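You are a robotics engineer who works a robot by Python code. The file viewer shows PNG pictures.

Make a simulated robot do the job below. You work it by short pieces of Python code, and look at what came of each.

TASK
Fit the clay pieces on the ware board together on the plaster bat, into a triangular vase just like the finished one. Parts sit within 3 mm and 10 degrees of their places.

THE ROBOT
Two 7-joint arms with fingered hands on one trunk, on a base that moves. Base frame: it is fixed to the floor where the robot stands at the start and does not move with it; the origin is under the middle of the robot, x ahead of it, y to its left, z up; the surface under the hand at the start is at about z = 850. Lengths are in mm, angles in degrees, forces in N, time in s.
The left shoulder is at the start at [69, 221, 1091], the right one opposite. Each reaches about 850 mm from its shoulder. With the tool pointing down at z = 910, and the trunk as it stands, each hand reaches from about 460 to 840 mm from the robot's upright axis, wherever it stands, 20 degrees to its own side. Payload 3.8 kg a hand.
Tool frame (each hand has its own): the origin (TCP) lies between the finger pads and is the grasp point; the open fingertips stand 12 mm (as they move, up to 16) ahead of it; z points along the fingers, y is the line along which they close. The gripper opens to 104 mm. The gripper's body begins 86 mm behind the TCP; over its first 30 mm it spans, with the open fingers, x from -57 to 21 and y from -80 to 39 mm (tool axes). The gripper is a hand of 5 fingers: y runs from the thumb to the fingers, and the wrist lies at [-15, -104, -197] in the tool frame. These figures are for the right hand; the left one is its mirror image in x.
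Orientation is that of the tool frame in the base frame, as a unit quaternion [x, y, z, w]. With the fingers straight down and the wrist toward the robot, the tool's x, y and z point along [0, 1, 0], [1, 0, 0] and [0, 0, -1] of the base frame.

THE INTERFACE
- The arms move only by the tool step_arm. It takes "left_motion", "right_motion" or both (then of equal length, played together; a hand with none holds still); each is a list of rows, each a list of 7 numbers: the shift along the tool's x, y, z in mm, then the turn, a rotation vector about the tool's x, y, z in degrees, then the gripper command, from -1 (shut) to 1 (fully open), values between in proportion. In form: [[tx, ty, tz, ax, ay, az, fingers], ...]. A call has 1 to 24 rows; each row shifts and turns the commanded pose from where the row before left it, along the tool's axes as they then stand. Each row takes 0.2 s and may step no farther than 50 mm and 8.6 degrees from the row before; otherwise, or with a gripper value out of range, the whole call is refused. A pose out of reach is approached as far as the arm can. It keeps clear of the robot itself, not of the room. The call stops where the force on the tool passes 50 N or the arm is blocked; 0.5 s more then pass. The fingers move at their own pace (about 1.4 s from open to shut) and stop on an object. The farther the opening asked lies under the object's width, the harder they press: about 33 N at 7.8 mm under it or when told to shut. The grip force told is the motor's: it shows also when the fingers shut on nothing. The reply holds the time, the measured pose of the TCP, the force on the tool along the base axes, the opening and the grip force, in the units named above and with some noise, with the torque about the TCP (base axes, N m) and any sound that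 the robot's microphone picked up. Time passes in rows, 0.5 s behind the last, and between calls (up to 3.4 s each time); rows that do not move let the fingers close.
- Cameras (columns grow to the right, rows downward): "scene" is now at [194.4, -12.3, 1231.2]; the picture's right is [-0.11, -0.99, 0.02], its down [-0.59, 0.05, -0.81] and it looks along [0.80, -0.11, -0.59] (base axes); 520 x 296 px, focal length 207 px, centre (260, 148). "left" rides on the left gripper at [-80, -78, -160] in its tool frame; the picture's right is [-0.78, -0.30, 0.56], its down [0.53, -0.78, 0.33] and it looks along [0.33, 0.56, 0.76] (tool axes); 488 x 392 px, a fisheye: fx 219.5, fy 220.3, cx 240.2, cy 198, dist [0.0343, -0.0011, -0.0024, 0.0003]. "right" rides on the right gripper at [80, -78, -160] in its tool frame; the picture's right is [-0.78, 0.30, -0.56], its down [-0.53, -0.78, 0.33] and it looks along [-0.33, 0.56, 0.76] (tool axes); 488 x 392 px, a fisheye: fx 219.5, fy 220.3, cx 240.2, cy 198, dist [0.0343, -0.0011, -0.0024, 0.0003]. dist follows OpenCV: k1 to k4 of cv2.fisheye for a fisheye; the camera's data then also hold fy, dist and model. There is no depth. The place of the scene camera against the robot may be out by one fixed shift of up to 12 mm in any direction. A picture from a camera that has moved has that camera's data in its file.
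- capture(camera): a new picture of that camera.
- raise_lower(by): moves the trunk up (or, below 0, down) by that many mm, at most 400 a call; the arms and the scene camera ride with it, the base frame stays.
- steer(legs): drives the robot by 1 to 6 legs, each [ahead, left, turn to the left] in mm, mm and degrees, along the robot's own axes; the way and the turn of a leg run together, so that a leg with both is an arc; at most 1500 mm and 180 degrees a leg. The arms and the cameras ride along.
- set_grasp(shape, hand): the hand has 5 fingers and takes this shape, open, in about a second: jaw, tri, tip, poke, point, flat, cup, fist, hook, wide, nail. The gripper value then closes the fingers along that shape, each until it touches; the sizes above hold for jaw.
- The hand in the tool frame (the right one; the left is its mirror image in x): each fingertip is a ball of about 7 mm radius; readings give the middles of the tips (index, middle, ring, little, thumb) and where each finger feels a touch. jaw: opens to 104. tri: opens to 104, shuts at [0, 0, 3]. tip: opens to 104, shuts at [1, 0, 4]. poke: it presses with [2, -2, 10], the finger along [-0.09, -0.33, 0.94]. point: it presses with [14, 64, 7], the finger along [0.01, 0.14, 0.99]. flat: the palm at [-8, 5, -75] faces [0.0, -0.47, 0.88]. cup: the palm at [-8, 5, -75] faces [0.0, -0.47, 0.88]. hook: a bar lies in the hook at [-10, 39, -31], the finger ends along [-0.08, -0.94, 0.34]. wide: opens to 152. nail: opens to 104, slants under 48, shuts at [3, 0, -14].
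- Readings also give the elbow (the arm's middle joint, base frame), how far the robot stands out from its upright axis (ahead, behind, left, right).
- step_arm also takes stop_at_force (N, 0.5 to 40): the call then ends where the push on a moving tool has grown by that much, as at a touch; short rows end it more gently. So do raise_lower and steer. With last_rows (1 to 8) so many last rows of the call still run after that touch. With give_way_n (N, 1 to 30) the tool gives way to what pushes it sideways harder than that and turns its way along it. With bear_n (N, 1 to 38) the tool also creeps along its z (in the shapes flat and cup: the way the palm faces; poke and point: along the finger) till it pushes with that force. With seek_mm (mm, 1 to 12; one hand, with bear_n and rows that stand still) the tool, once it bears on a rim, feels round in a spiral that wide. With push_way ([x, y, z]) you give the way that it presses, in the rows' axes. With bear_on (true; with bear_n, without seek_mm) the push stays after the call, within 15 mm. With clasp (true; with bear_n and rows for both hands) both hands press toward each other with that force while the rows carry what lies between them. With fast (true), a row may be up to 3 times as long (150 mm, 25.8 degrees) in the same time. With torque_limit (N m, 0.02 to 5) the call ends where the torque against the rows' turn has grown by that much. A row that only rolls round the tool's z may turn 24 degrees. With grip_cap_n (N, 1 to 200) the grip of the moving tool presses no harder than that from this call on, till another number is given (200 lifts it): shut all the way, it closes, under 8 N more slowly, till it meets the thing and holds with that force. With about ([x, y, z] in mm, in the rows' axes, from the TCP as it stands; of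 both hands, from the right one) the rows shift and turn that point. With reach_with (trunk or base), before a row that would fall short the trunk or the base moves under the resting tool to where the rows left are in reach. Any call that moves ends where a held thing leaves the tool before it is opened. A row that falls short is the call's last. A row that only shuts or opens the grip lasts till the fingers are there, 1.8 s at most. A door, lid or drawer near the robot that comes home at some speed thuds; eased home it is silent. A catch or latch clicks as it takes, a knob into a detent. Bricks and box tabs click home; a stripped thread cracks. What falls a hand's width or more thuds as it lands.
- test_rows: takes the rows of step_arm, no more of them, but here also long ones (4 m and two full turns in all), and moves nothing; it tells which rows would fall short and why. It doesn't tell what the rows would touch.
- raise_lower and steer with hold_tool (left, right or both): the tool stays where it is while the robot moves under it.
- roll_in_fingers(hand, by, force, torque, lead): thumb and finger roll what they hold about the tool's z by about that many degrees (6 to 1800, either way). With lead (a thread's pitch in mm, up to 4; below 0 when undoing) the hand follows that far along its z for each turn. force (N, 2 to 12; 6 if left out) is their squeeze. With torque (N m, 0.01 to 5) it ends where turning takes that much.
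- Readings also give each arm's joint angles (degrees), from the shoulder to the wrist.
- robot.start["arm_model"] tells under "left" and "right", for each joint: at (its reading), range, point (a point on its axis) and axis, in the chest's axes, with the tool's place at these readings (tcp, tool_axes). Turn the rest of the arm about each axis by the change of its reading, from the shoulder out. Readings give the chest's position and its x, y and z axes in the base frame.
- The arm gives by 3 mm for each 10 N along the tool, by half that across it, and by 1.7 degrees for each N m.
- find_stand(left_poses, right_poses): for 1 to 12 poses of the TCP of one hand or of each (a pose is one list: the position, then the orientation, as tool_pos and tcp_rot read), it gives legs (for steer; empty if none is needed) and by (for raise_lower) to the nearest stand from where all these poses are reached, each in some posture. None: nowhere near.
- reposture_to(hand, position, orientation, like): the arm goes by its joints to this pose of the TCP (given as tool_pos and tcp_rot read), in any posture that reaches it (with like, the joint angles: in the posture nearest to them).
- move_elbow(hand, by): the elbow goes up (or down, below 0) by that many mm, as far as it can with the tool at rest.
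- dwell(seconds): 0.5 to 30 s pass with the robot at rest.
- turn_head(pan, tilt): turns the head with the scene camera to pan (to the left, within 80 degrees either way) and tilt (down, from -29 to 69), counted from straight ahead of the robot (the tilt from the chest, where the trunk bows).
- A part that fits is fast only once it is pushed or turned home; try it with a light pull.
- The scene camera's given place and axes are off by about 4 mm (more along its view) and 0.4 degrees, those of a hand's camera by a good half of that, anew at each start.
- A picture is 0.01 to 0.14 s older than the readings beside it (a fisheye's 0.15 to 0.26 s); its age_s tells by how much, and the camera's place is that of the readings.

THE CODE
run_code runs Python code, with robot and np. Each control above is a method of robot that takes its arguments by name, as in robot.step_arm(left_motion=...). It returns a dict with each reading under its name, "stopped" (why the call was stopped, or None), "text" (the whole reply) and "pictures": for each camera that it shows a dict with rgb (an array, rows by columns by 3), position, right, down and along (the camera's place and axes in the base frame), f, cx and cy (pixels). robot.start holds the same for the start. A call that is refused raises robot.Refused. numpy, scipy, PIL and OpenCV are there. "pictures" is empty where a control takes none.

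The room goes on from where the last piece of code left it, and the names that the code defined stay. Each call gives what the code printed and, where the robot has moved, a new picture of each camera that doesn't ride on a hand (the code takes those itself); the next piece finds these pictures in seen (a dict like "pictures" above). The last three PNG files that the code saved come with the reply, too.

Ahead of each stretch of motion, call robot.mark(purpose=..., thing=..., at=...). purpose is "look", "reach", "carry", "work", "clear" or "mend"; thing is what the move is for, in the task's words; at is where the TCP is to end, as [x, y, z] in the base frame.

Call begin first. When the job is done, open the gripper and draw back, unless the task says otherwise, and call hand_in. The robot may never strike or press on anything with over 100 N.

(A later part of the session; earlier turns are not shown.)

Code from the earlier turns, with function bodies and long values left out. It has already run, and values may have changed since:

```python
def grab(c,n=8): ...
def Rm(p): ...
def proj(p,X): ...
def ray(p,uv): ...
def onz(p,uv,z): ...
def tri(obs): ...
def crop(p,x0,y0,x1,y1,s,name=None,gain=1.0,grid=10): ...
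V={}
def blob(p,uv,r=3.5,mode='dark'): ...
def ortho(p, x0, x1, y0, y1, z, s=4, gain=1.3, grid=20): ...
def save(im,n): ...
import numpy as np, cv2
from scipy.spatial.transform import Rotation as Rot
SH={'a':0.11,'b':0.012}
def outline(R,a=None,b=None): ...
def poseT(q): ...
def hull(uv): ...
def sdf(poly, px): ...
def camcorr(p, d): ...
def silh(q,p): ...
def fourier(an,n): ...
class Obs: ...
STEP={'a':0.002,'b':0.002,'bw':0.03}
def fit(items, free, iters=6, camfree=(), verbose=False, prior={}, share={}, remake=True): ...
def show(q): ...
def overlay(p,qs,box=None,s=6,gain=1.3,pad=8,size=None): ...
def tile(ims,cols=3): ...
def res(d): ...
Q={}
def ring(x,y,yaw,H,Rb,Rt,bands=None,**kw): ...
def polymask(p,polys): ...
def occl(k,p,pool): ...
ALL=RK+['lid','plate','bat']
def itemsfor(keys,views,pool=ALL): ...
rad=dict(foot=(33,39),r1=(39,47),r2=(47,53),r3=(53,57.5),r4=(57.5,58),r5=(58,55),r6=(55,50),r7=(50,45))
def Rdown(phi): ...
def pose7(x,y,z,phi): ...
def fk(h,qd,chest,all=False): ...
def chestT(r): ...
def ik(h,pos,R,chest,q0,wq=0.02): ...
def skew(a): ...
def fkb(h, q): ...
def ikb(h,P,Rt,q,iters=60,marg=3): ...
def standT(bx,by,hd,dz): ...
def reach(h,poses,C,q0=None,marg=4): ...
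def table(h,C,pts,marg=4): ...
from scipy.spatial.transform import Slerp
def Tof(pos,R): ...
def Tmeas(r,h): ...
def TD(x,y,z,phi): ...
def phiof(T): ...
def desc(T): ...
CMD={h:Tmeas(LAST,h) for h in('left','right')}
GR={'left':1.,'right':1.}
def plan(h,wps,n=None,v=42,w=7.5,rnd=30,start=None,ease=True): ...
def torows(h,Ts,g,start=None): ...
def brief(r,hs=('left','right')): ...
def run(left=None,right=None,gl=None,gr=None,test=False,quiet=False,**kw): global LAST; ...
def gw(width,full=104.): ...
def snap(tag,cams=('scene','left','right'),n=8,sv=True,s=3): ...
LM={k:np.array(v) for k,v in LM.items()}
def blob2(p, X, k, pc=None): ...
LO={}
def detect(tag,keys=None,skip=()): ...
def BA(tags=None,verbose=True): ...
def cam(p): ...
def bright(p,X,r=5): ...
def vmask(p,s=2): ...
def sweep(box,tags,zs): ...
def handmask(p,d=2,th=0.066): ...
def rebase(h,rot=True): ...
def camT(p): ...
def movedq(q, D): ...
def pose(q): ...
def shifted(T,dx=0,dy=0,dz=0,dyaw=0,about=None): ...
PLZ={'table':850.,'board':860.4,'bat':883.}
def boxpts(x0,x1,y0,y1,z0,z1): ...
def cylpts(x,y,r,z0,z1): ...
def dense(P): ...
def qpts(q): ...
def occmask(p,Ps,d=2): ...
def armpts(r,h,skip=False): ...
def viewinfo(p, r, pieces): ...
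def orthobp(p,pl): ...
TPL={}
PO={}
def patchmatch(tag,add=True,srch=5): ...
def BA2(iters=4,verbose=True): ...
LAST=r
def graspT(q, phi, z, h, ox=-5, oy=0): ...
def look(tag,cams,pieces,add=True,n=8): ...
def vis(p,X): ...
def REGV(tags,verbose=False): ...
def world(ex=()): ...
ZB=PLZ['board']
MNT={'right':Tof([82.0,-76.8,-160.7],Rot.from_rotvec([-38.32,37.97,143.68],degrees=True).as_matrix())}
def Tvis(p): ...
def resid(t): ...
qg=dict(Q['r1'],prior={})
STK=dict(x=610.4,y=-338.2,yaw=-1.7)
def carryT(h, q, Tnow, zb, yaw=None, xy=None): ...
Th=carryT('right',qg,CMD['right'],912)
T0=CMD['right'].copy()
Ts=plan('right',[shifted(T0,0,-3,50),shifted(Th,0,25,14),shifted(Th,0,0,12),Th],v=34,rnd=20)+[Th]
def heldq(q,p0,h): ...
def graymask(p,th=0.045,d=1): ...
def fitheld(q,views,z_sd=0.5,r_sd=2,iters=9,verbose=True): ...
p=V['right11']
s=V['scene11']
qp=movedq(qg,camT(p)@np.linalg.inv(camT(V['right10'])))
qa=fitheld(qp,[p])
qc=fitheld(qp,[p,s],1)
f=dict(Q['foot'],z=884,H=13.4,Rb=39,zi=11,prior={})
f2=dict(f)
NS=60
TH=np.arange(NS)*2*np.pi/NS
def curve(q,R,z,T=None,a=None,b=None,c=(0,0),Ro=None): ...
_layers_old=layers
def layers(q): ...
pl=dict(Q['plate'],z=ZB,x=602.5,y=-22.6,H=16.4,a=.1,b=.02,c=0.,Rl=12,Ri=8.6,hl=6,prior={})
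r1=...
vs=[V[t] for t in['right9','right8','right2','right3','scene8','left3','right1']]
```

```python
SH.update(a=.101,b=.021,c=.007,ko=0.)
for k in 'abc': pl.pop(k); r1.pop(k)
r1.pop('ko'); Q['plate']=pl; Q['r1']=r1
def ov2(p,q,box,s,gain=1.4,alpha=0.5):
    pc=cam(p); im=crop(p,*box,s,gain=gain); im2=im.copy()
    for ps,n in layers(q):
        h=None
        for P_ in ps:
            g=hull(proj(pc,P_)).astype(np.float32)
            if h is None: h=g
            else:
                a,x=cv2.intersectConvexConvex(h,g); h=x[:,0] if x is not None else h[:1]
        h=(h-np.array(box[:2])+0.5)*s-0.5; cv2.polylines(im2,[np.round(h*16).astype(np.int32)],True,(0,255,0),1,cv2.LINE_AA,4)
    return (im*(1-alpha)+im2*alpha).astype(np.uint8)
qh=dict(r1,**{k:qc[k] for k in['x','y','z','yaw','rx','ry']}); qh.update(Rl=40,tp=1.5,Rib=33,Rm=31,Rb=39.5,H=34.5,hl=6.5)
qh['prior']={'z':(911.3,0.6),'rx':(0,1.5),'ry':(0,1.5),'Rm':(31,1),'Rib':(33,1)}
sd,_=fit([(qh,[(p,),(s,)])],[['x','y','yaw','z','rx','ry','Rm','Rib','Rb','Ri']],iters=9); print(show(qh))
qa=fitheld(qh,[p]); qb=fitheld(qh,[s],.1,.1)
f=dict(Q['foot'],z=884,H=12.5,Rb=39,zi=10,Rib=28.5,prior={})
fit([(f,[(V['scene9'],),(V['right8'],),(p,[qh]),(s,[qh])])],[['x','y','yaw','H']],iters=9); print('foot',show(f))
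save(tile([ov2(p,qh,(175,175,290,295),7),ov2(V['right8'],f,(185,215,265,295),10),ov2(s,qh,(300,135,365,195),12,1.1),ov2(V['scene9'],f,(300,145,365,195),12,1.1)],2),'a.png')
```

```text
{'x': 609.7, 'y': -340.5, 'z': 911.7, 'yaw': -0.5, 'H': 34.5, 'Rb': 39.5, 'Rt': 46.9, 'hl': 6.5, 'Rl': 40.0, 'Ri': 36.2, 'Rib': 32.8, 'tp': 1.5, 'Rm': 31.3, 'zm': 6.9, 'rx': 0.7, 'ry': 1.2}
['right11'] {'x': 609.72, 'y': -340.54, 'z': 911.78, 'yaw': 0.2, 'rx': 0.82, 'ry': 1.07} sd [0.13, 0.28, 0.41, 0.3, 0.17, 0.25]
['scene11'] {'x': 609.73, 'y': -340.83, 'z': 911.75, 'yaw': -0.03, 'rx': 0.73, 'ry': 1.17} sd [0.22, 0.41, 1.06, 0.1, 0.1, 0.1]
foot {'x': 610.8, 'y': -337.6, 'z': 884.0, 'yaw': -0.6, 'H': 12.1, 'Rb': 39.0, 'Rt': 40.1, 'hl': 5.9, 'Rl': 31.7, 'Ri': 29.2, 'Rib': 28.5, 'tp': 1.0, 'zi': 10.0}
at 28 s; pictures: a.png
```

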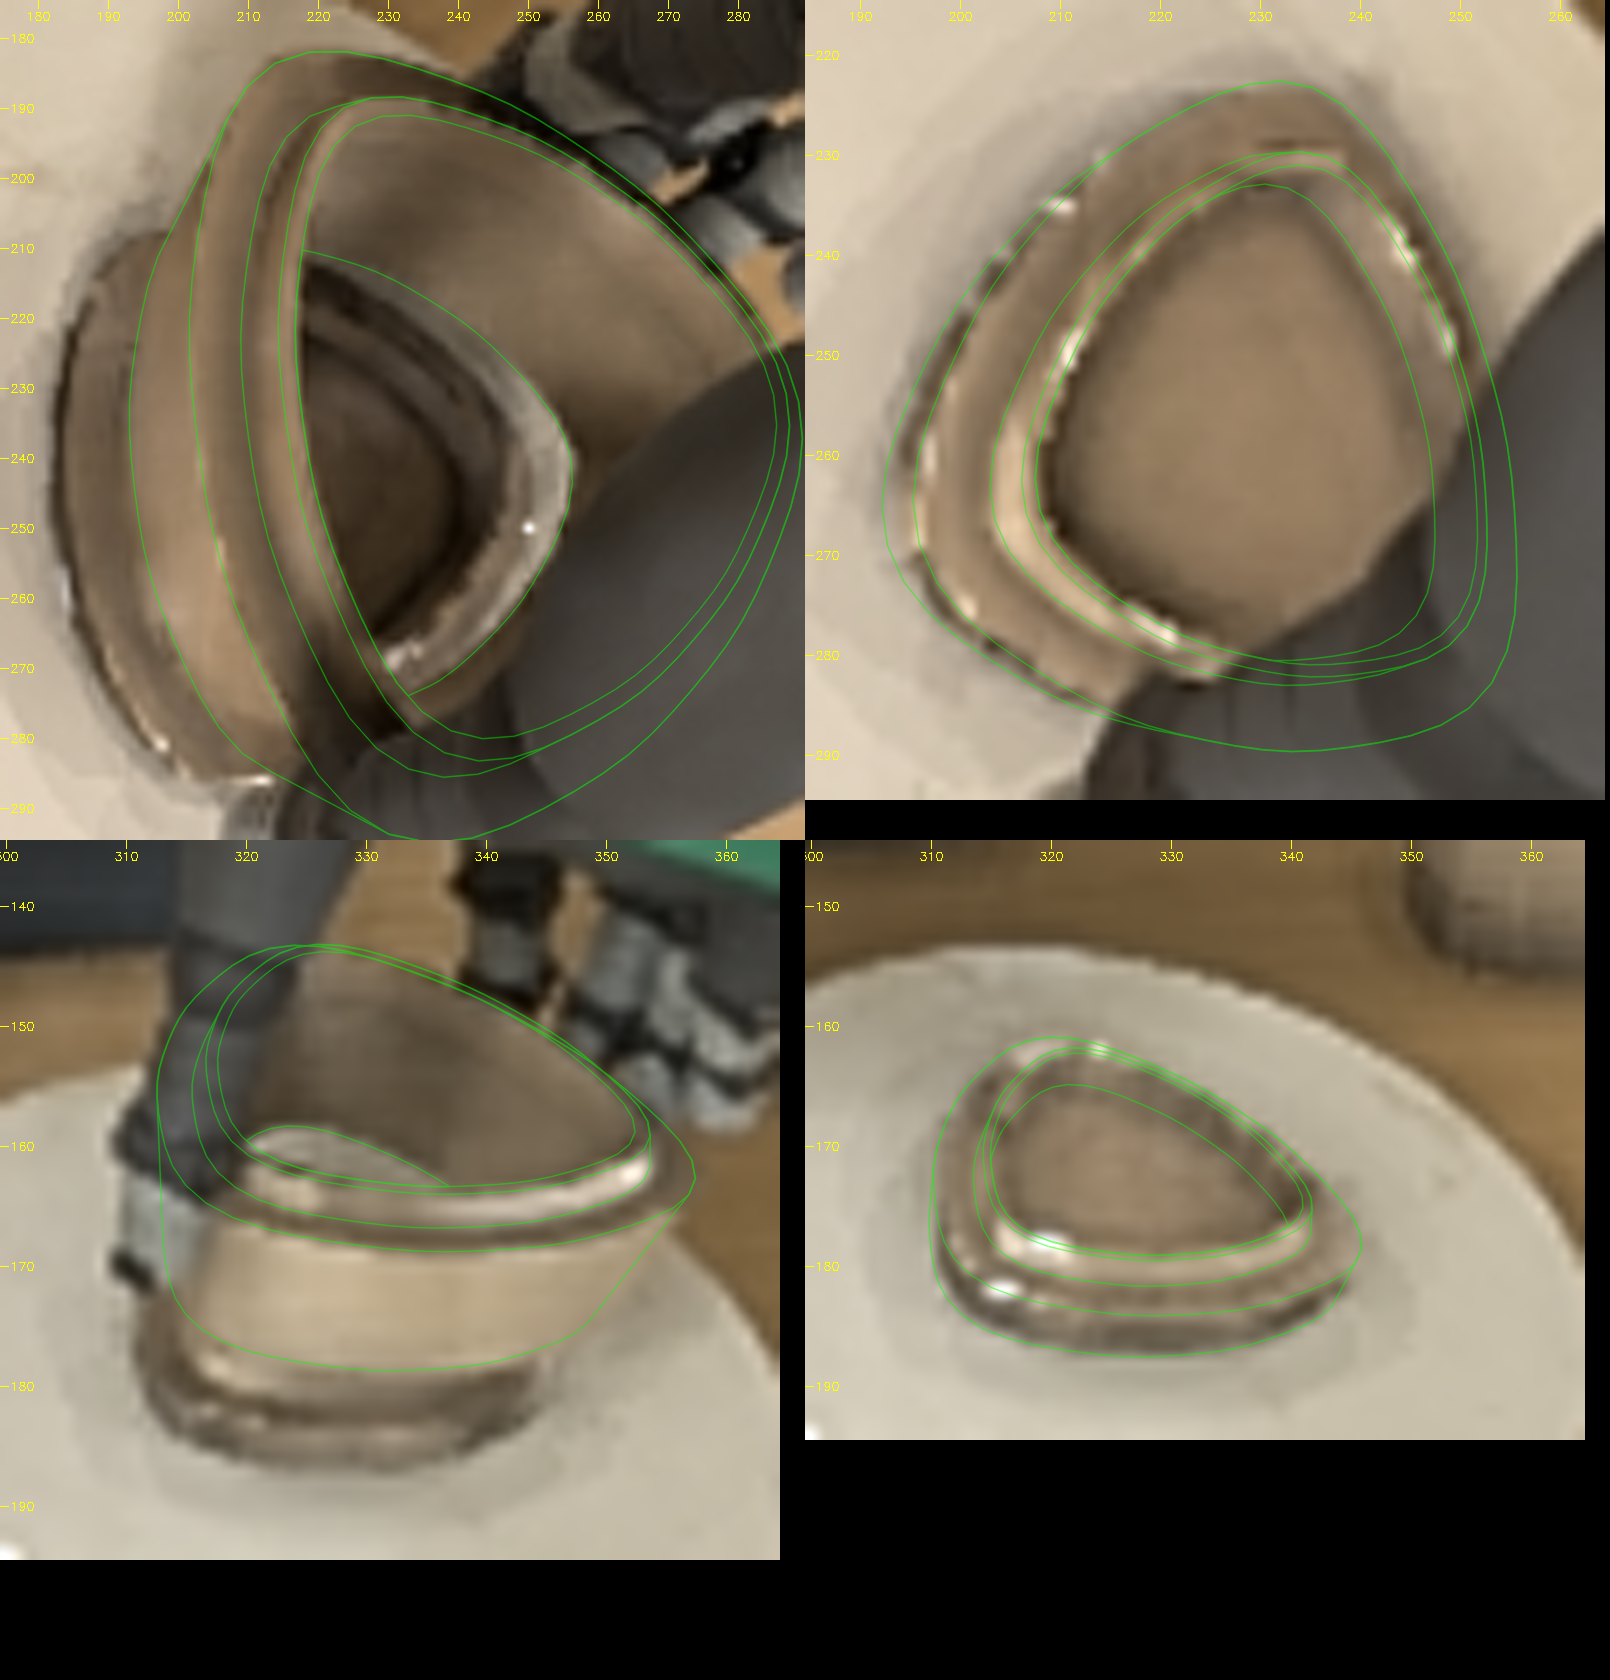

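```python
STK.update(x=610.8,y=-338.0,yaw=-1.3)
def lower(h,dx,dy,dyaw,about,gap,free,force=4,over=3.0,step=1.4,tilt=None):
    T0=CMD[h].copy(); T1=shifted(T0,dx,dy,0,dyaw,about)
    if tilt is not None:
        R=Rot.from_rotvec([tilt[0],tilt[1],0],degrees=True).as_matrix(); c=np.array([about[0]+dx,about[1]+dy,about[2]]); T1[:3,:3]=R@T1[:3,:3]; T1[:3,3]=c+R@(T1[:3,3]-c)
    n1=max(3,int(np.ceil(free/3.5))); zs=list(np.linspace(0,free,n1+1)[1:]); 
    while zs[-1]<gap+over-0.3: zs.append(zs[-1]+step)
    sl=Slerp([0,1],Rot.from_matrix([T0[:3,:3],T1[:3,:3]])); Ts=[]
    for i,z in enumerate(zs):
        a=min(1,(i+1)/2*1.2); Ts.append(Tof(T0[:3,3]*(1-a)+T1[:3,3]*a-[0,0,z],sl(a).as_matrix()))
    z0=LAST[h+'_tool_pos'][2]
    r=run(**{h:Ts},stop_at_force=force); dn=z0-r[h+'_tool_pos'][2]
    if r['stopped']:
        import re; k=int(re.search(r'row (\d+)',r['stopped']).group(1)); print('stop in row',k,'commanded down',round(zs[k-1],1)); 
        CMD[h]=Ts[k-1].copy(); CMD[h][2,3]=T0[2,3]-min(zs[k-1],max(zs[k-1]-3.2,0)*0.5+dn*0.5)
    print('went down (reading)',round(dn,1),'of',gap); return r
r=lower('right',1.1,2.5,-0.9,(609.7,-340.5,911.7),15.7,8.5)
look('12',('right','scene'),world(['r1'])+[dict(qh,z=897)],add=False)
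p=V['right12']; s=V['scene12']; s['mask']=graymask(s)
qp=movedq(qh,camT(p)@np.linalg.inv(camT(V['right11']))); print('pred',pose(qp))
q12=fitheld(qp,[p,s],1)
save(tile([ov2(p,q12,(175,175,290,295),7),ov2(s,q12,(300,135,365,195),12,1.1)],2),'a.png')
```

```text
t 31.1 stopped: stopped in row 11 (right hand): the force on the tool changed by as much as was asked; the commanded pose now lies on the row's line, as far along as the tool got
  right [ 613.2 -331.3  923.9] phi -63.04 tilt [-0.2  -0.16] | meas-cmd [-0.1  0.1  3.8] [-0.2 -0.2  0.1]
    F [-1.0, -0.6, 0.2] T [-0.02, -0.02, 0.01] w 91.5 ff 12.4 elbow [370.1, -514.1, 1169.0] q [122.1, 40.9, -109.4, 106.4, -107.4, 102.1, -56.0]
    tips [[5.7, 55.4, 4.3], [-11.2, 51.6, 3.9], [-28.1, 50.2, 1.1], [-42.8, 48.6, -13.8], [-0.1, -52.0, 3.4]]
   > right_touch: [[6.1, 47.4, -6.9], [-11.0, 46.7, 3.0], [-26.1, 45.6, 1.0], -, [-1.3, -47.5, -8.4]]
   > right joints allow a turn about the tool's z of: [250.0, -100.0]
   > chest position: [105.5, -125.5, 1101.7]
   > stopped in row 11 (right hand): the force on the tool changed by as much as was asked; the commanded pose now lies on the row's line, as far along as the tool got
stop in row 11 commanded down 19.7
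went down (reading) 15.6 of 15.7
right12 44 0 dv [-1.48  1.68  0.6   0.14  0.19 -0.07] sd [0.13 0.12 0.06] px 0.15
scene12 78 9 dv [ 0.07 -0.05  0.08 -0.02 -0.02  0.01] sd [0.25 0.3  0.13] px 0.16
pred {'x': 611.09, 'y': -337.24, 'z': 897.32, 'yaw': -1.33, 'rx': 0.5, 'ry': 0.76}
['right12', 'scene12'] {'x': 610.75, 'y': -337.1, 'z': 898.22, 'yaw': -0.81, 'rx': -0.02, 'ry': 1.02} sd [0.18, 0.23, 0.4, 0.23, 0.17, 0.26]
at 31 s; pictures: scene, a.png
```

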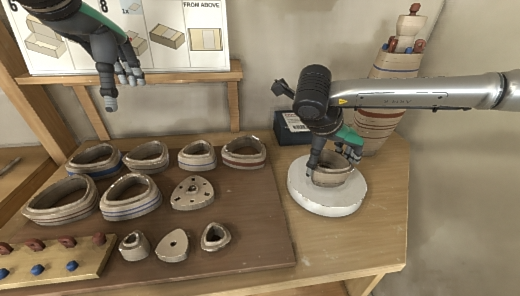

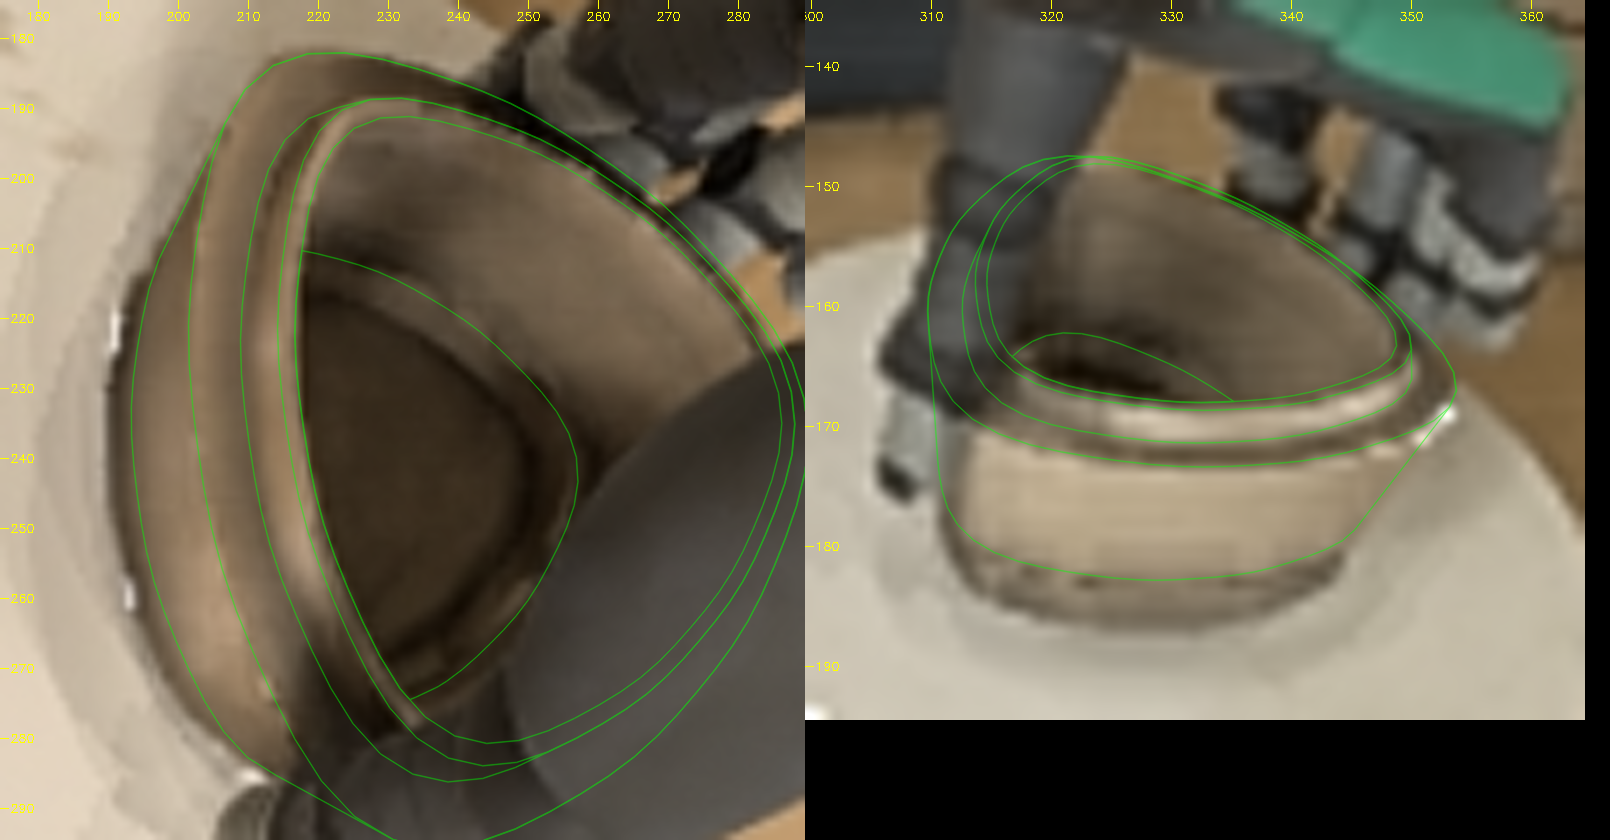

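```python
from scipy.spatial import cKDTree
pool=[k for k in ALL if k not in('foot','r1')]
VS=[V[t] for t in['scene0','scene8','scene11','left0','left3','right0','right2','right3','right9']]
rad.update(r2=(46.5,53.5),r3=(53,57.5),r4=(57,58.7),r5=(58,56),r6=(55,51.3),r7=(50,45.5))
for k in ['r2','r3','r4','r5','r6','r7']:
    q=Q[k]; a,b_=rad[k]; q.update(z=ZB,Rb=a,Rt=b_,Rl=b_-7,tp=1.5,Ri=b_-11,Rib=a-6.7,Rm=a-9.5+(b_-a)*0.2,zm=7,hl=6.3,H=33.5,zb=16.5,bw=1.,bs=1.)
    q['prior']={'Rb':(a,0.5),'bw':(1,0.2),'bs':(1,.2)}
    fit(itemsfor([k],VS,pool),[['x','y','yaw','H','Rb','Rt','Ri','zb','bw']+(['bs'] if len(q['bands'])>1 else [])],iters=9); print(k,show(q))
def outl(q,R=None,n=360):
    t=np.arange(n)*2*np.pi/n; R=max(q['Rt'],q['Rb']*0.4+q['Rt']*0.6) if R is None else R
    r=R*(1+SH['a']*np.cos(3*t)+SH['b']*np.cos(6*t)+SH['c']*np.cos(9*t)); a=t+np.radians(q['yaw']); return np.c_[q['x']+r*np.cos(a),q['y']+r*np.sin(a)]
def gaps(k,phi,h,present,ox=None):
    q=Q[k]; R=Rdown(phi)[:2,:2].copy(); sg=1 if h=='right' else -1; R[:,0]*=sg
    o=(outl(q)-[q['x'],q['y']])@R; N=np.vstack([(outl(Q[j])-[q['x'],q['y']])@R for j in present if j!=k])
    lo,hi=o[o[:,1].argmin()],o[o[:,1].argmax()]
    x0=(lo[0]+hi[0])/2+3 if ox is None else -ox
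    def contact(x,r,s):
        d=o[np.abs(o[:,0]-x)<r]; return s*np.max(s*d[:,1]+np.sqrt(r*r-(d[:,0]-x)**2))
    def free(x,r,s):
        y=contact(x,r,s); d=N[(np.abs(N[:,0]-x)<r+1)&(s*N[:,1]>0)]
        return y,(np.min(s*d[:,1]-np.sqrt((r+1)**2-(d[:,0]-x)**2))-s*y if len(d) else 99)
    th=free(x0,9,-1); fs=[free(x0+x,8,1) for x in(6,-11,-28)]
    return dict(ox=round(-x0,1),oy=round(-(th[0]+max(fs[0][0],fs[1][0]))/2,1),w=round(hi[1]-lo[1],1),thumb=round(min(th[1],99),1),fing=[round(min(f[1],99),1) for f in fs])
pres=['r2','r3','r4','r5','r6','r7']
for ph in range(-70,61,10): print(ph,gaps('r2',ph+1,'left',pres))
C1=chestT(LAST)
poses=[(610,-338,960,ph) for ph in range(-70,21,10)]
q,e,pt=reach('left',poses,C1,q0=LAST['left_joint angles'],marg=1)
for a,b_,c in zip(poses,q,e): print(a[3],b_.round(0),c.round(1))
```

```text
r2 {'x': 729.6, 'y': 106.3, 'z': 862.2, 'yaw': -9.4, 'H': 34.4, 'Rb': 45.9, 'Rt': 53.3, 'hl': 6.3, 'Rl': 46.5, 'Ri': 40.8, 'Rib': 39.8, 'tp': 1.5, 'zb': 17.5, 'Rm': 38.4, 'zm': 7.0, 'bw': 1.0, 'bs': 1.0}
r3 {'x': 601.3, 'y': 233.0, 'z': 862.2, 'yaw': 6.0, 'H': 34.4, 'Rb': 51.8, 'Rt': 57.6, 'hl': 6.3, 'Rl': 50.5, 'Ri': 45.5, 'Rib': 46.3, 'tp': 1.5, 'zb': 16.6, 'Rm': 44.4, 'zm': 7.0, 'bw': 1.1, 'bs': 1.4}
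r4 {'x': 731.5, 'y': -148.7, 'z': 862.2, 'yaw': -14.7, 'H': 34.3, 'Rb': 54.6, 'Rt': 58.9, 'hl': 6.3, 'Rl': 51.7, 'Ri': 45.9, 'Rib': 50.3, 'tp': 1.5, 'zb': 17.2, 'Rm': 47.8, 'zm': 7.0, 'bw': 1.3, 'bs': 1.0}
r5 {'x': 729.8, 'y': 234.6, 'z': 862.2, 'yaw': -0.7, 'H': 32.9, 'Rb': 56.2, 'Rt': 55.6, 'hl': 6.3, 'Rl': 49.0, 'Ri': 42.6, 'Rib': 51.3, 'tp': 1.5, 'zb': 12.3, 'Rm': 48.1, 'zm': 7.0, 'bw': 1.7, 'bs': 1.0}
r6 {'x': 601.6, 'y': 104.8, 'z': 862.2, 'yaw': 14.8, 'H': 33.1, 'Rb': 53.6, 'Rt': 51.8, 'hl': 6.3, 'Rl': 44.3, 'Ri': 36.9, 'Rib': 48.3, 'tp': 1.5, 'zb': 15.6, 'Rm': 44.8, 'zm': 7.0, 'bw': 1.0, 'bs': 0.7}
r7 {'x': 730.1, 'y': -21.2, 'z': 862.2, 'yaw': -9.6, 'H': 33.5, 'Rb': 47.8, 'Rt': 45.7, 'hl': 6.3, 'Rl': 38.5, 'Ri': 31.4, 'Rib': 43.3, 'tp': 1.5, 'zb': 18.0, 'Rm': 39.6, 'zm': 7.0, 'bw': 1.2, 'bs': 1.0}
-70 {'ox': np.float64(-2.1), 'oy': np.float64(6.3), 'w': np.float64(108.9), 'thumb': np.float64(-2.4), 'fing': [np.float64(25.3), np.float64(59.9), 99]}
-60 {'ox': np.float64(4.1), 'oy': np.float64(5.5), 'w': np.float64(109.3), 'thumb': np.float64(3.6), 'fing': [99, 99, 99]}
-50 {'ox': np.float64(13.1), 'oy': np.float64(3.5), 'w': np.float64(109.6), 'thumb': np.float64(52.3), 'fing': [99, 99, 99]}
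-40 {'ox': np.float64(14.9), 'oy': np.float64(0.7), 'w': np.float64(110.2), 'thumb': np.float64(52.1), 'fing': [99, 99, 99]}
-30 {'ox': np.float64(12.6), 'oy': np.float64(-2.4), 'w': np.float64(109.6), 'thumb': np.float64(61.2), 'fing': [99, 99, 99]}
-20 {'ox': np.float64(4.1), 'oy': np.float64(-3.9), 'w': np.float64(109.3), 'thumb': np.float64(13.2), 'fing': [99, 99, 99]}
-10 {'ox': np.float64(-3.9), 'oy': np.float64(-4.8), 'w': np.float64(108.9), 'thumb': np.float64(2.6), 'fing': [99, 99, 99]}
0 {'ox': np.float64(-10.1), 'oy': np.float64(-3.9), 'w': np.float64(109.3), 'thumb': np.float64(6.7), 'fing': [99, 99, 99]}
10 {'ox': np.float64(-19.1), 'oy': np.float64(-2.2), 'w': np.float64(109.6), 'thumb': np.float64(24.4), 'fing': [99, 99, 99]}
20 {'ox': np.float64(-20.9), 'oy': np.float64(0.9), 'w': np.float64(110.2), 'thumb': 99, 'fing': [99, 99, 99]}
30 {'ox': np.float64(-18.6), 'oy': np.float64(3.5), 'w': np.float64(109.6), 'thumb': 99, 'fing': [99, 99, 99]}
40 {'ox': np.float64(-10.1), 'oy': np.float64(5.6), 'w': np.float64(109.3), 'thumb': 99, 'fing': [99, 99, 99]}
50 {'ox': np.float64(-2.1), 'oy': np.float64(6.3), 'w': np.float64(108.9), 'thumb': 99, 'fing': [99, 99, np.float64(21.5)]}
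60 {'ox': np.float64(4.1), 'oy': np.float64(5.5), 'w': np.float64(109.3), 'thumb': 99, 'fing': [np.float64(53.4), np.float64(17.0), np.float64(0.7)]}
-70 [ 85. -11. -53.  64.  60. -79.  -8.] 0.0
-60 [ 84. -10. -54.  68.  53. -80.   4.] 0.0
-50 [ 84. -10. -56.  71.  48. -81.  16.] 0.0
-40 [ 84. -11. -58.  73.  42. -84.  28.] 0.0
-30 [ 85. -12. -59.  73.  37. -87.  39.] 0.0
-20 [ 86. -14. -61.  71.  33. -91.  49.] 0.0
-10 [ 87. -17. -62.  69.  30. -95.  58.] 0.0
0 [  88.  -20.  -63.   64.   27. -100.   66.] 0.0
10 [  95.  -22.  -69.   59.   33. -101.   77.] 0.0
20 [112. -22. -90.  54.  63. -95.  94.] 4.6
at 31 s; pictures: none, as the robot has not moved
```

```python
for ph,ox in[(-25,0),(-29,2),(-33,4),(-36,5)]: print(ph,gaps('r2',ph,'left',pres,ox))
HS=np.array([[-15,-104,-197,48],[-15,-66,-146,48],[-35,-30,-120,27],[0,-30,-120,27],[-42,15,-95,20],[5,15,-95,20],[85,-84,-170,28],[40,-78,-160,18],[0,-35,-75,20],[6,62,-45,12],[-20,62,-45,12],[-45,60,-50,12],[0,-58,-30,11],[6,62,0,8],[-28,62,0,8],[0,-62,0,8]],float)
HN=['wrist','flange','palm','palm','knuckle','knuckle','camera','bracket','thumbbase','pip','pip','pip','thumb','tip','tip','tip']
def spheres(h,T,qj=None,C=None):
    s=HS.copy(); s[:,0]*=1 if h=='right' else -1; s[:,:3]=s[:,:3]@T[:3,:3].T+T[:3,3]; n=list(HN)
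    if qj is not None:
        _,pts=fk(h,qj,C,True); s=np.vstack([s]+[np.r_[pts[5]*(1-a)+pts[3]*a,r_] for a,r_ in[(.2,30),(.4,34),(.6,38),(.8,45),(1,62)]]); n+=['forearm']*4+['elbow']
    return s,n
def dbox(P,b): return np.linalg.norm(np.maximum(np.maximum(np.array(b[::2])-P,P-np.array(b[1::2])),0),axis=1)
def dcyl(P,x,y,r,z1): return np.hypot(np.maximum(np.hypot(P[:,0]-x,P[:,1]-y)-r,0),np.maximum(P[:,2]-z1,0))
STK['top']=940
def clear(left=None,right=None,stack=True,thr=25):
    C=chestT(LAST); P={'left':left,'right':right}; n=max(len(x) for x in P.values() if x is not None); Sp={}; out={}
    for h in P:
        Ts=list(P[h]) if P[h] is not None else [CMD[h]]; Ts+=[Ts[-1]]*(n-len(Ts)); qj=np.array([LAST[h+'_joint angles']]); Ci=np.linalg.inv(C); Sp[h]=[]
        for T in Ts:
            Tc=Ci@T; qj,e,_=ikb(h,Tc[None,:3,3],Tc[None,:3,:3],qj,iters=12,marg=0); Sp[h].append(spheres(h,T,qj[0],C))
    def rec(k,d,i,nm):
        j=d.argmin()
        if k not in out or d[j]<out[k][0]: out[k]=(round(float(d[j]),1),i,nm[j])
    for i in range(n):
        for h in P:
            s,nm=Sp[h][i]; c,r_=s[:,:3],s[:,3]
            rec(h+'-ledge',dbox(c,(771,860,-153,350,1062,1089))-r_,i,nm); rec(h+'-poster',dbox(c,(779,860,-123,320,1089,1400))-r_,i,nm)
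            rec(h+'-vase',dcyl(c,764,-543,66,1230)-r_,i,nm); rec(h+'-box',dbox(c,(750,880,-365,-245,850,925))-r_,i,nm); rec(h+'-wall',c[:,1]+765-r_,i,nm)
            rec(h+'-frame',dbox(c,(380,900,345,800,700,1600))-r_,i,nm)
            if stack: rec(h+'-stack',dcyl(c,611,-338,64,STK['top'])-r_,i,nm)
        (a,na),(b_,nb)=Sp['left'][i],Sp['right'][i]; D=np.linalg.norm(a[:,None,:3]-b_[None,:,:3],axis=2)-a[:,None,3]-b_[None,:,3]; j=D.argmin(1); rec('arms',D.min(1),i,[x+'/'+nb[y] for x,y in zip(na,j)])
    print({k:v for k,v in out.items() if v[0]<thr or k=='arms'})
g=gaps('r2',-33,'left',pres,4); TgL=graspT(Q['r2'],-33,889,'left',ox=4,oy=g['oy']); print(desc(TgL))
TL=plan('left',[shifted(TgL,-35,-8,85),shifted(TgL,0,0,38)],v=32)
T0=CMD['right'].copy()
# right hand: up, then waits to the right of the stack, looking at it
TR=[T0,T0,shifted(T0,0,0,3)]+plan('right',[shifted(T0,0,0,45),TD(470,-470,1010,10)],start=shifted(T0,0,0,3),v=38,rnd=20)
clear(TL,TR,stack=False); run(left=TL,right=TR,test=True)
TL2=[TgL,shifted(TgL,0,0,42),shifted(TgL,-30,-20,55)]; clear(TL2,[TR[-1]])
Tp=carryT('left',Q['r2'],TgL,945); print(desc(Tp)); TL3=plan('left',[shifted(Tp,0,50,25),Tp],start=TL2[-1]); clear(TL3,[TR[-1]])
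```

```text
-25 {'ox': 0, 'oy': np.float64(-3.9), 'w': np.float64(109.3), 'thumb': np.float64(21.6), 'fing': [99, 99, 99]}
-29 {'ox': 2, 'oy': np.float64(-3.1), 'w': np.float64(109.6), 'thumb': np.float64(68.9), 'fing': [99, 99, 99]}
-33 {'ox': 4, 'oy': np.float64(-2.1), 'w': np.float64(109.9), 'thumb': np.float64(61.6), 'fing': [99, 99, 99]}
-36 {'ox': 5, 'oy': np.float64(-1.3), 'w': np.float64(110.1), 'thumb': np.float64(58.1), 'fing': [99, 99, 99]}
[733.51 108.47 889.  ] phi -33.00 tilt [0. 0.]
{'left-ledge': (6.5, 6, 'knuckle'), 'left-poster': (23.5, 3, 'pip'), 'left-frame': (19.0, 4, 'elbow'), 'arms': (186.2, 0, 'camera/wrist')}
17 rows: every row is in reach
left fingertips at the last pose, as now bent (base frame): [[778.0, 73.0, 925.0], [788.0, 87.0, 924.0], [798.0, 101.0, 928.0], [804.0, 115.0, 947.0], [683.0, 142.0, 926.0]]
right fingertips at the last pose, as now bent (base frame): [[524.0, -454.0, 1006.0], [522.0, -472.0, 1006.0], [524.0, -489.0, 1009.0], [524.0, -504.0, 1024.0], [419.0, -479.0, 1008.0]]
{'left-ledge': (16.1, 1, 'knuckle'), 'left-frame': (21.8, 2, 'elbow'), 'arms': (459.1, 2, 'camera/camera')}
[ 614.39 -335.26  971.79] phi -24.93 tilt [0. 0.]
{'left-ledge': (20.7, 0, 'knuckle'), 'left-stack': (23.8, 13, 'tip'), 'arms': (46.9, 13, 'camera/knuckle')}
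at 31 s; pictures: scene
```

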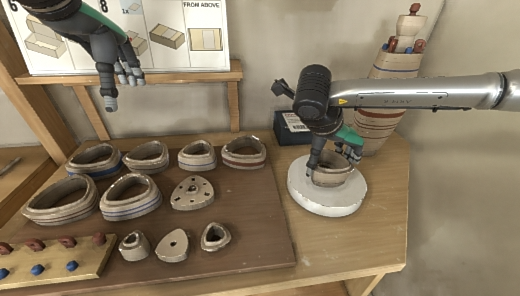

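```python
robot.mark(purpose='reach',thing='ring with one thin red line',at=list(TgL[:3,3]))
r=robot.set_grasp(shape='wide',hand='left'); LAST=r; GR['left']=1.
CMD['left']=TD(640.3,57,1096.8,0)
TL=plan('left',[shifted(TgL,-50,-12,62),shifted(TgL,0,0,30)],v=26)
T0=CMD['right'].copy()
TR=[T0,T0,shifted(T0,0,0,3)]+plan('right',[shifted(T0,0,0,45),TD(460,-485,1000,0)],start=shifted(T0,0,0,3),v=38,rnd=20)
clear(TL,TR,stack=False); print(len(TL),len(TR))
robot.mark(purpose='reach',thing='ring with one thin red line (the right hand lets go of the plain ring)',at=list(TgL[:3,3]))
r=run(left=TL,right=TR,gl=np.linspace(1,gw(128,152),len(TL)),gr=[gw(108,152)]+[gw(118,152)]*(len(TR)-1))
Q['r1']=dict(qh,x=610.8,y=-337.8,z=896.5,yaw=-1.2,rx=0,ry=0,prior={})
look('13',('left','right','scene'),world())
crop(V['left13'],110,110,400,350,4,'a.png',1.5); crop(V['right13'],60,80,260,260,6,'b.png',1.2);
```

```text
{'left-ledge': (20.7, 5, 'pip'), 'left-frame': (15.5, 6, 'elbow'), 'arms': (185.7, 0, 'camera/wrist')}
12 16
t 35.8 stopped: None
  left [734.4 109.6 920.9] phi -32.87 tilt [-0.05 -0.16] | meas-cmd [0.9 1.1 1.9] [-0.  -0.2  0.1]
    F [-0.5, 0.2, 0.0] T [-0.03, -0.01, 0.0] w 128.1 ff 0.1 elbow [362.3, 264.3, 992.0] q [70.4, 38.4, -35.0, 79.1, 63.8, -79.0, -11.1]
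    tips [[-6.1, 70.7, -4.7], [11.2, 72.4, -3.5], [26.5, 72.1, -6.3], [43.7, 68.4, -27.9], [0.1, -70.3, -4.7]]
  right [ 460.  -488.2  999.6] phi 0.08 tilt [ 0.08 -0.08] | meas-cmd [ 0.  -3.2 -0.4] [ 0.1 -0.1  0.1]
    F [0.3, 0.7, 0.1] T [-0.02, 0.02, 0.02] w 114.7 ff 0.1 elbow [91.2, -631.0, 1048.1] q [140.0, 109.7, -100.6, 137.6, -97.3, 84.1, -151.8]
    tips [[6.7, 64.1, 0.1], [-10.5, 66.2, 0.4], [-28.1, 66.6, -3.2], [-42.8, 64.5, -24.3], [-0.1, -66.6, -1.6]]
   > left joints allow a turn about the tool's z of: [60.0, -140.0]
   > right joints allow a turn about the tool's z of: [60.0, -10.0]
   > chest position: [105.5, -125.5, 1101.3]
left13 18 6 dv [-0.46 -1.61  0.16 -0.09 -0.    0.12] sd [0.29 0.25 0.19] px 0.33
right13 85 0 dv [-1.18 -0.14  1.55  0.02  0.03  0.05] sd [0.18 0.18 0.13] px 0.18
scene13 91 9 dv [ 0.2  -0.09  0.14 -0.02 -0.03  0.02] sd [0.25 0.3  0.12] px 0.17
at 36 s; pictures: scene, a.png, b.png
```

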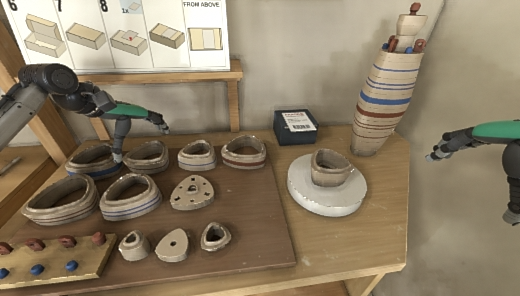

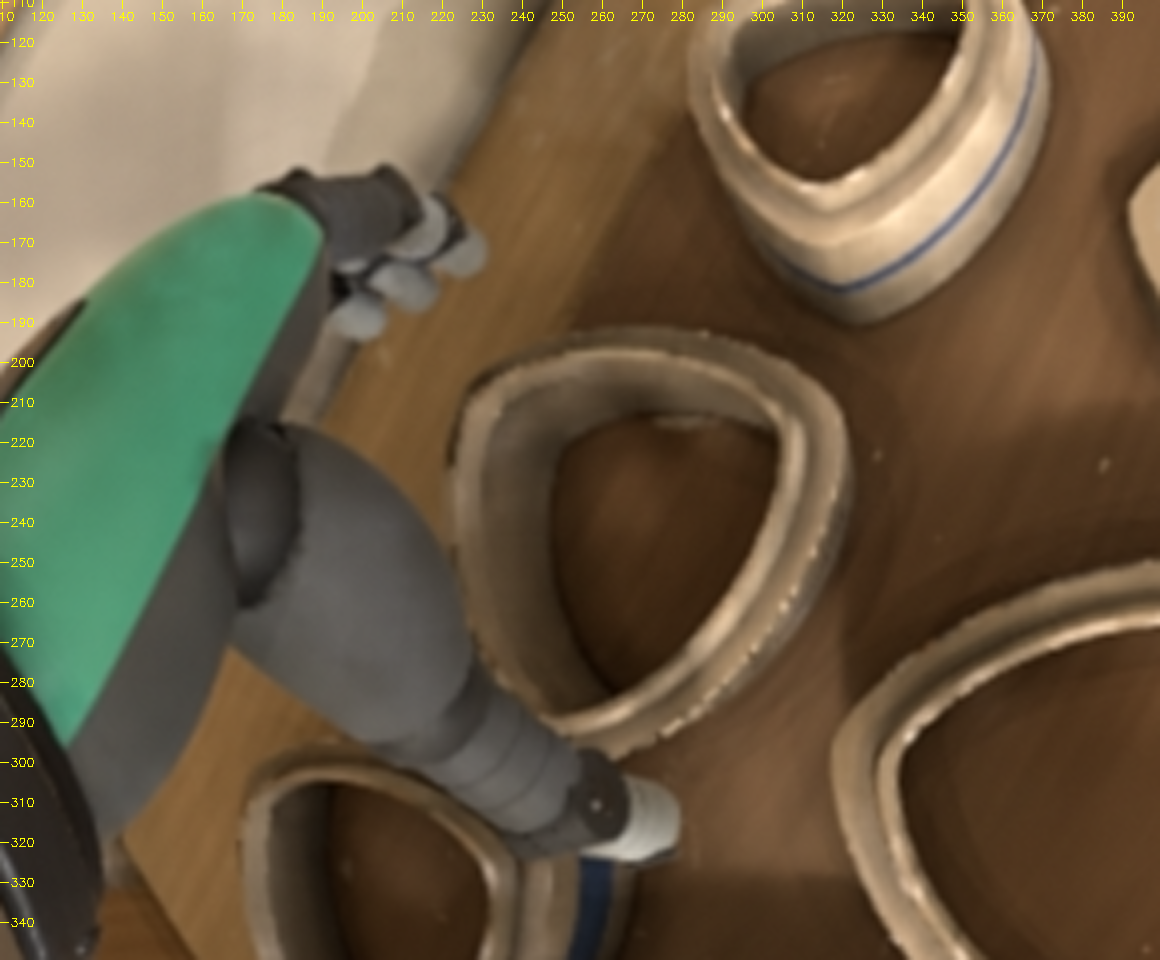

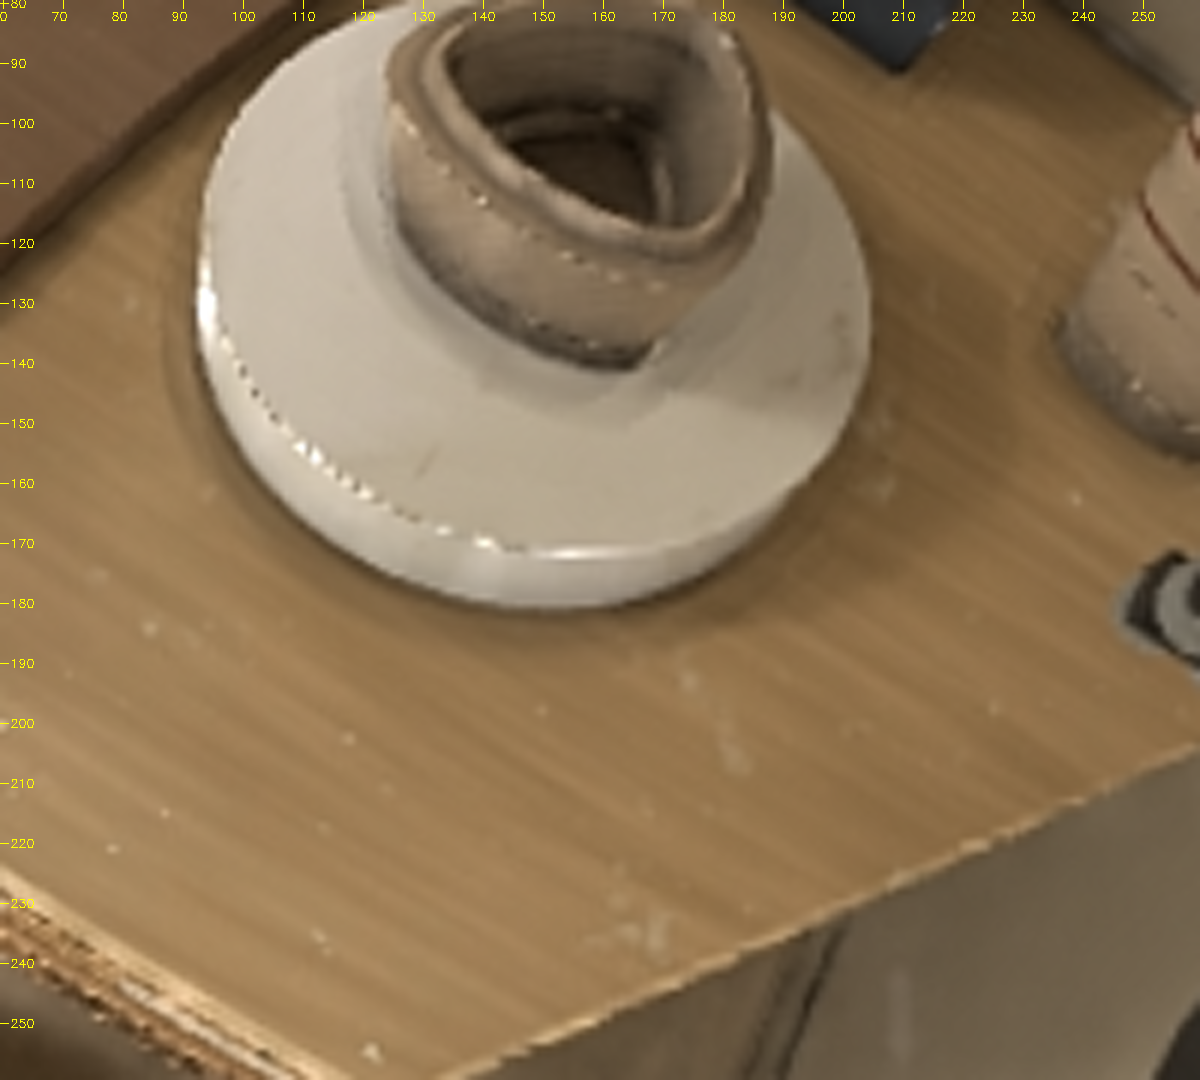

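```python
for t in ['left0','left1','left3','left8','scene11','right9']: patchmatch(t,add=False)
BA2(verbose=['left13','right13','scene13'])
ZB=PLZ['board']
q=dict(Q['r1'],Rm=29.5,Rib=29.5); q=fitheld(q,[V['scene13'],V['right13']],2,1.0)
p=V['left13']; M=np.linalg.inv(CMD['left'])@camT(p); print(M[:3,3].round(2),Rot.from_matrix(M[:3,:3]).as_rotvec(degrees=True).round(2))
for t in ['left0','left1','left3','left5','left8','left9','left13']:
    M=np.linalg.inv(Tmeas(V[t]['r'],'left'))@camT(V[t]); print(t,M[:3,3].round(2),Rot.from_matrix(M[:3,:3]).as_rotvec(degrees=True).round(2))
Ms=np.array([np.linalg.inv(Tmeas(V[t]['r'],'right'))@camT(V[t]) for t in V if t.startswith('right') and t!='right1']); print('right',Ms[:,:3,3].mean(0).round(2),Ms[:,:3,3].std(0).round(2),Rot.from_matrix(Ms[:,:3,:3]).mean().as_rotvec(degrees=True).round(2))
r2=dict(Q['r2'],z=ZB); fit([(r2,[(p,)])],[['x','y','yaw']],iters=6); print(show(r2))
save(tile([ov2(V['right13'],q,(115,65,200,150),9,1.2),ov2(V['scene13'],q,(300,135,365,195),12,1.1),ov2(p,r2,(215,185,330,305),6,1.5)],2),'a.png'); r1s=q
```

```text
scene [-5.31  3.74 -2.02 -0.18 -0.13  0.34] [0.77 0.99 0.96 0.05 0.08 0.06]
left [ 0.41  1.2   0.25 -0.12  0.22 -0.03] [0.83 0.71 1.   0.07 0.07 0.07]
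right [ 0.39 -1.97  0.27 -0.19 -0.23 -0.18] [0.75 0.6  0.92 0.05 0.04 0.07]
{'table': np.float64(850.07), 'board': np.float64(862.05), 'bat': np.float64(883.64)} [1.17 1.17 1.2 ]
left13 (22, 6, np.float64(0.75), np.float64(0.18)) [-0.11 -1.46  0.19 -0.12 -0.03  0.14]
right13 (92, 0, np.float64(0.69), np.float64(0.13)) [-0.15 -0.28  1.   -0.05 -0.05  0.03]
scene13 (91, 9, np.float64(0.57), np.float64(0.14)) [ 0.17 -0.02  0.06 -0.   -0.02  0.02]
['scene13', 'right13'] {'x': 613.04, 'y': -336.13, 'z': 895.23, 'yaw': 0.04, 'rx': 1.4, 'ry': -0.29} sd [0.43, 0.26, 0.51, 0.35, 0.3, 0.24]
[ -78.19  -78.99 -158.58] [ -38.63  -38.21 -143.59]
left0 [ -79.93  -78.   -158.93] [ -38.43  -38.26 -143.63]
left1 [ -76.86  -80.   -159.44] [ -38.52  -38.2  -143.68]
left3 [ -78.42  -78.67 -157.58] [ -38.37  -38.29 -143.68]
left5 [ -78.22  -78.16 -157.76] [ -38.32  -38.17 -143.72]
left8 [ -78.22  -78.3  -157.84] [ -38.32  -38.23 -143.71]
left9 [ -78.22  -77.69 -157.72] [ -38.32  -38.25 -143.69]
left13 [ -79.32  -78.88 -156.96] [ -38.46  -38.05 -143.52]
right [  81.    -75.65 -159.19] [0.98 0.71 0.75] [-38.45  38.04 143.65]
{'x': 729.1, 'y': 106.1, 'z': 862.0, 'yaw': -9.1, 'H': 34.4, 'Rb': 45.9, 'Rt': 53.3, 'hl': 6.3, 'Rl': 46.5, 'Ri': 40.8, 'Rib': 39.8, 'tp': 1.5, 'zb': 17.5, 'Rm': 38.4, 'zm': 7.0, 'bw': 1.0, 'bs': 1.0}
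at 36 s; pictures: a.png
```

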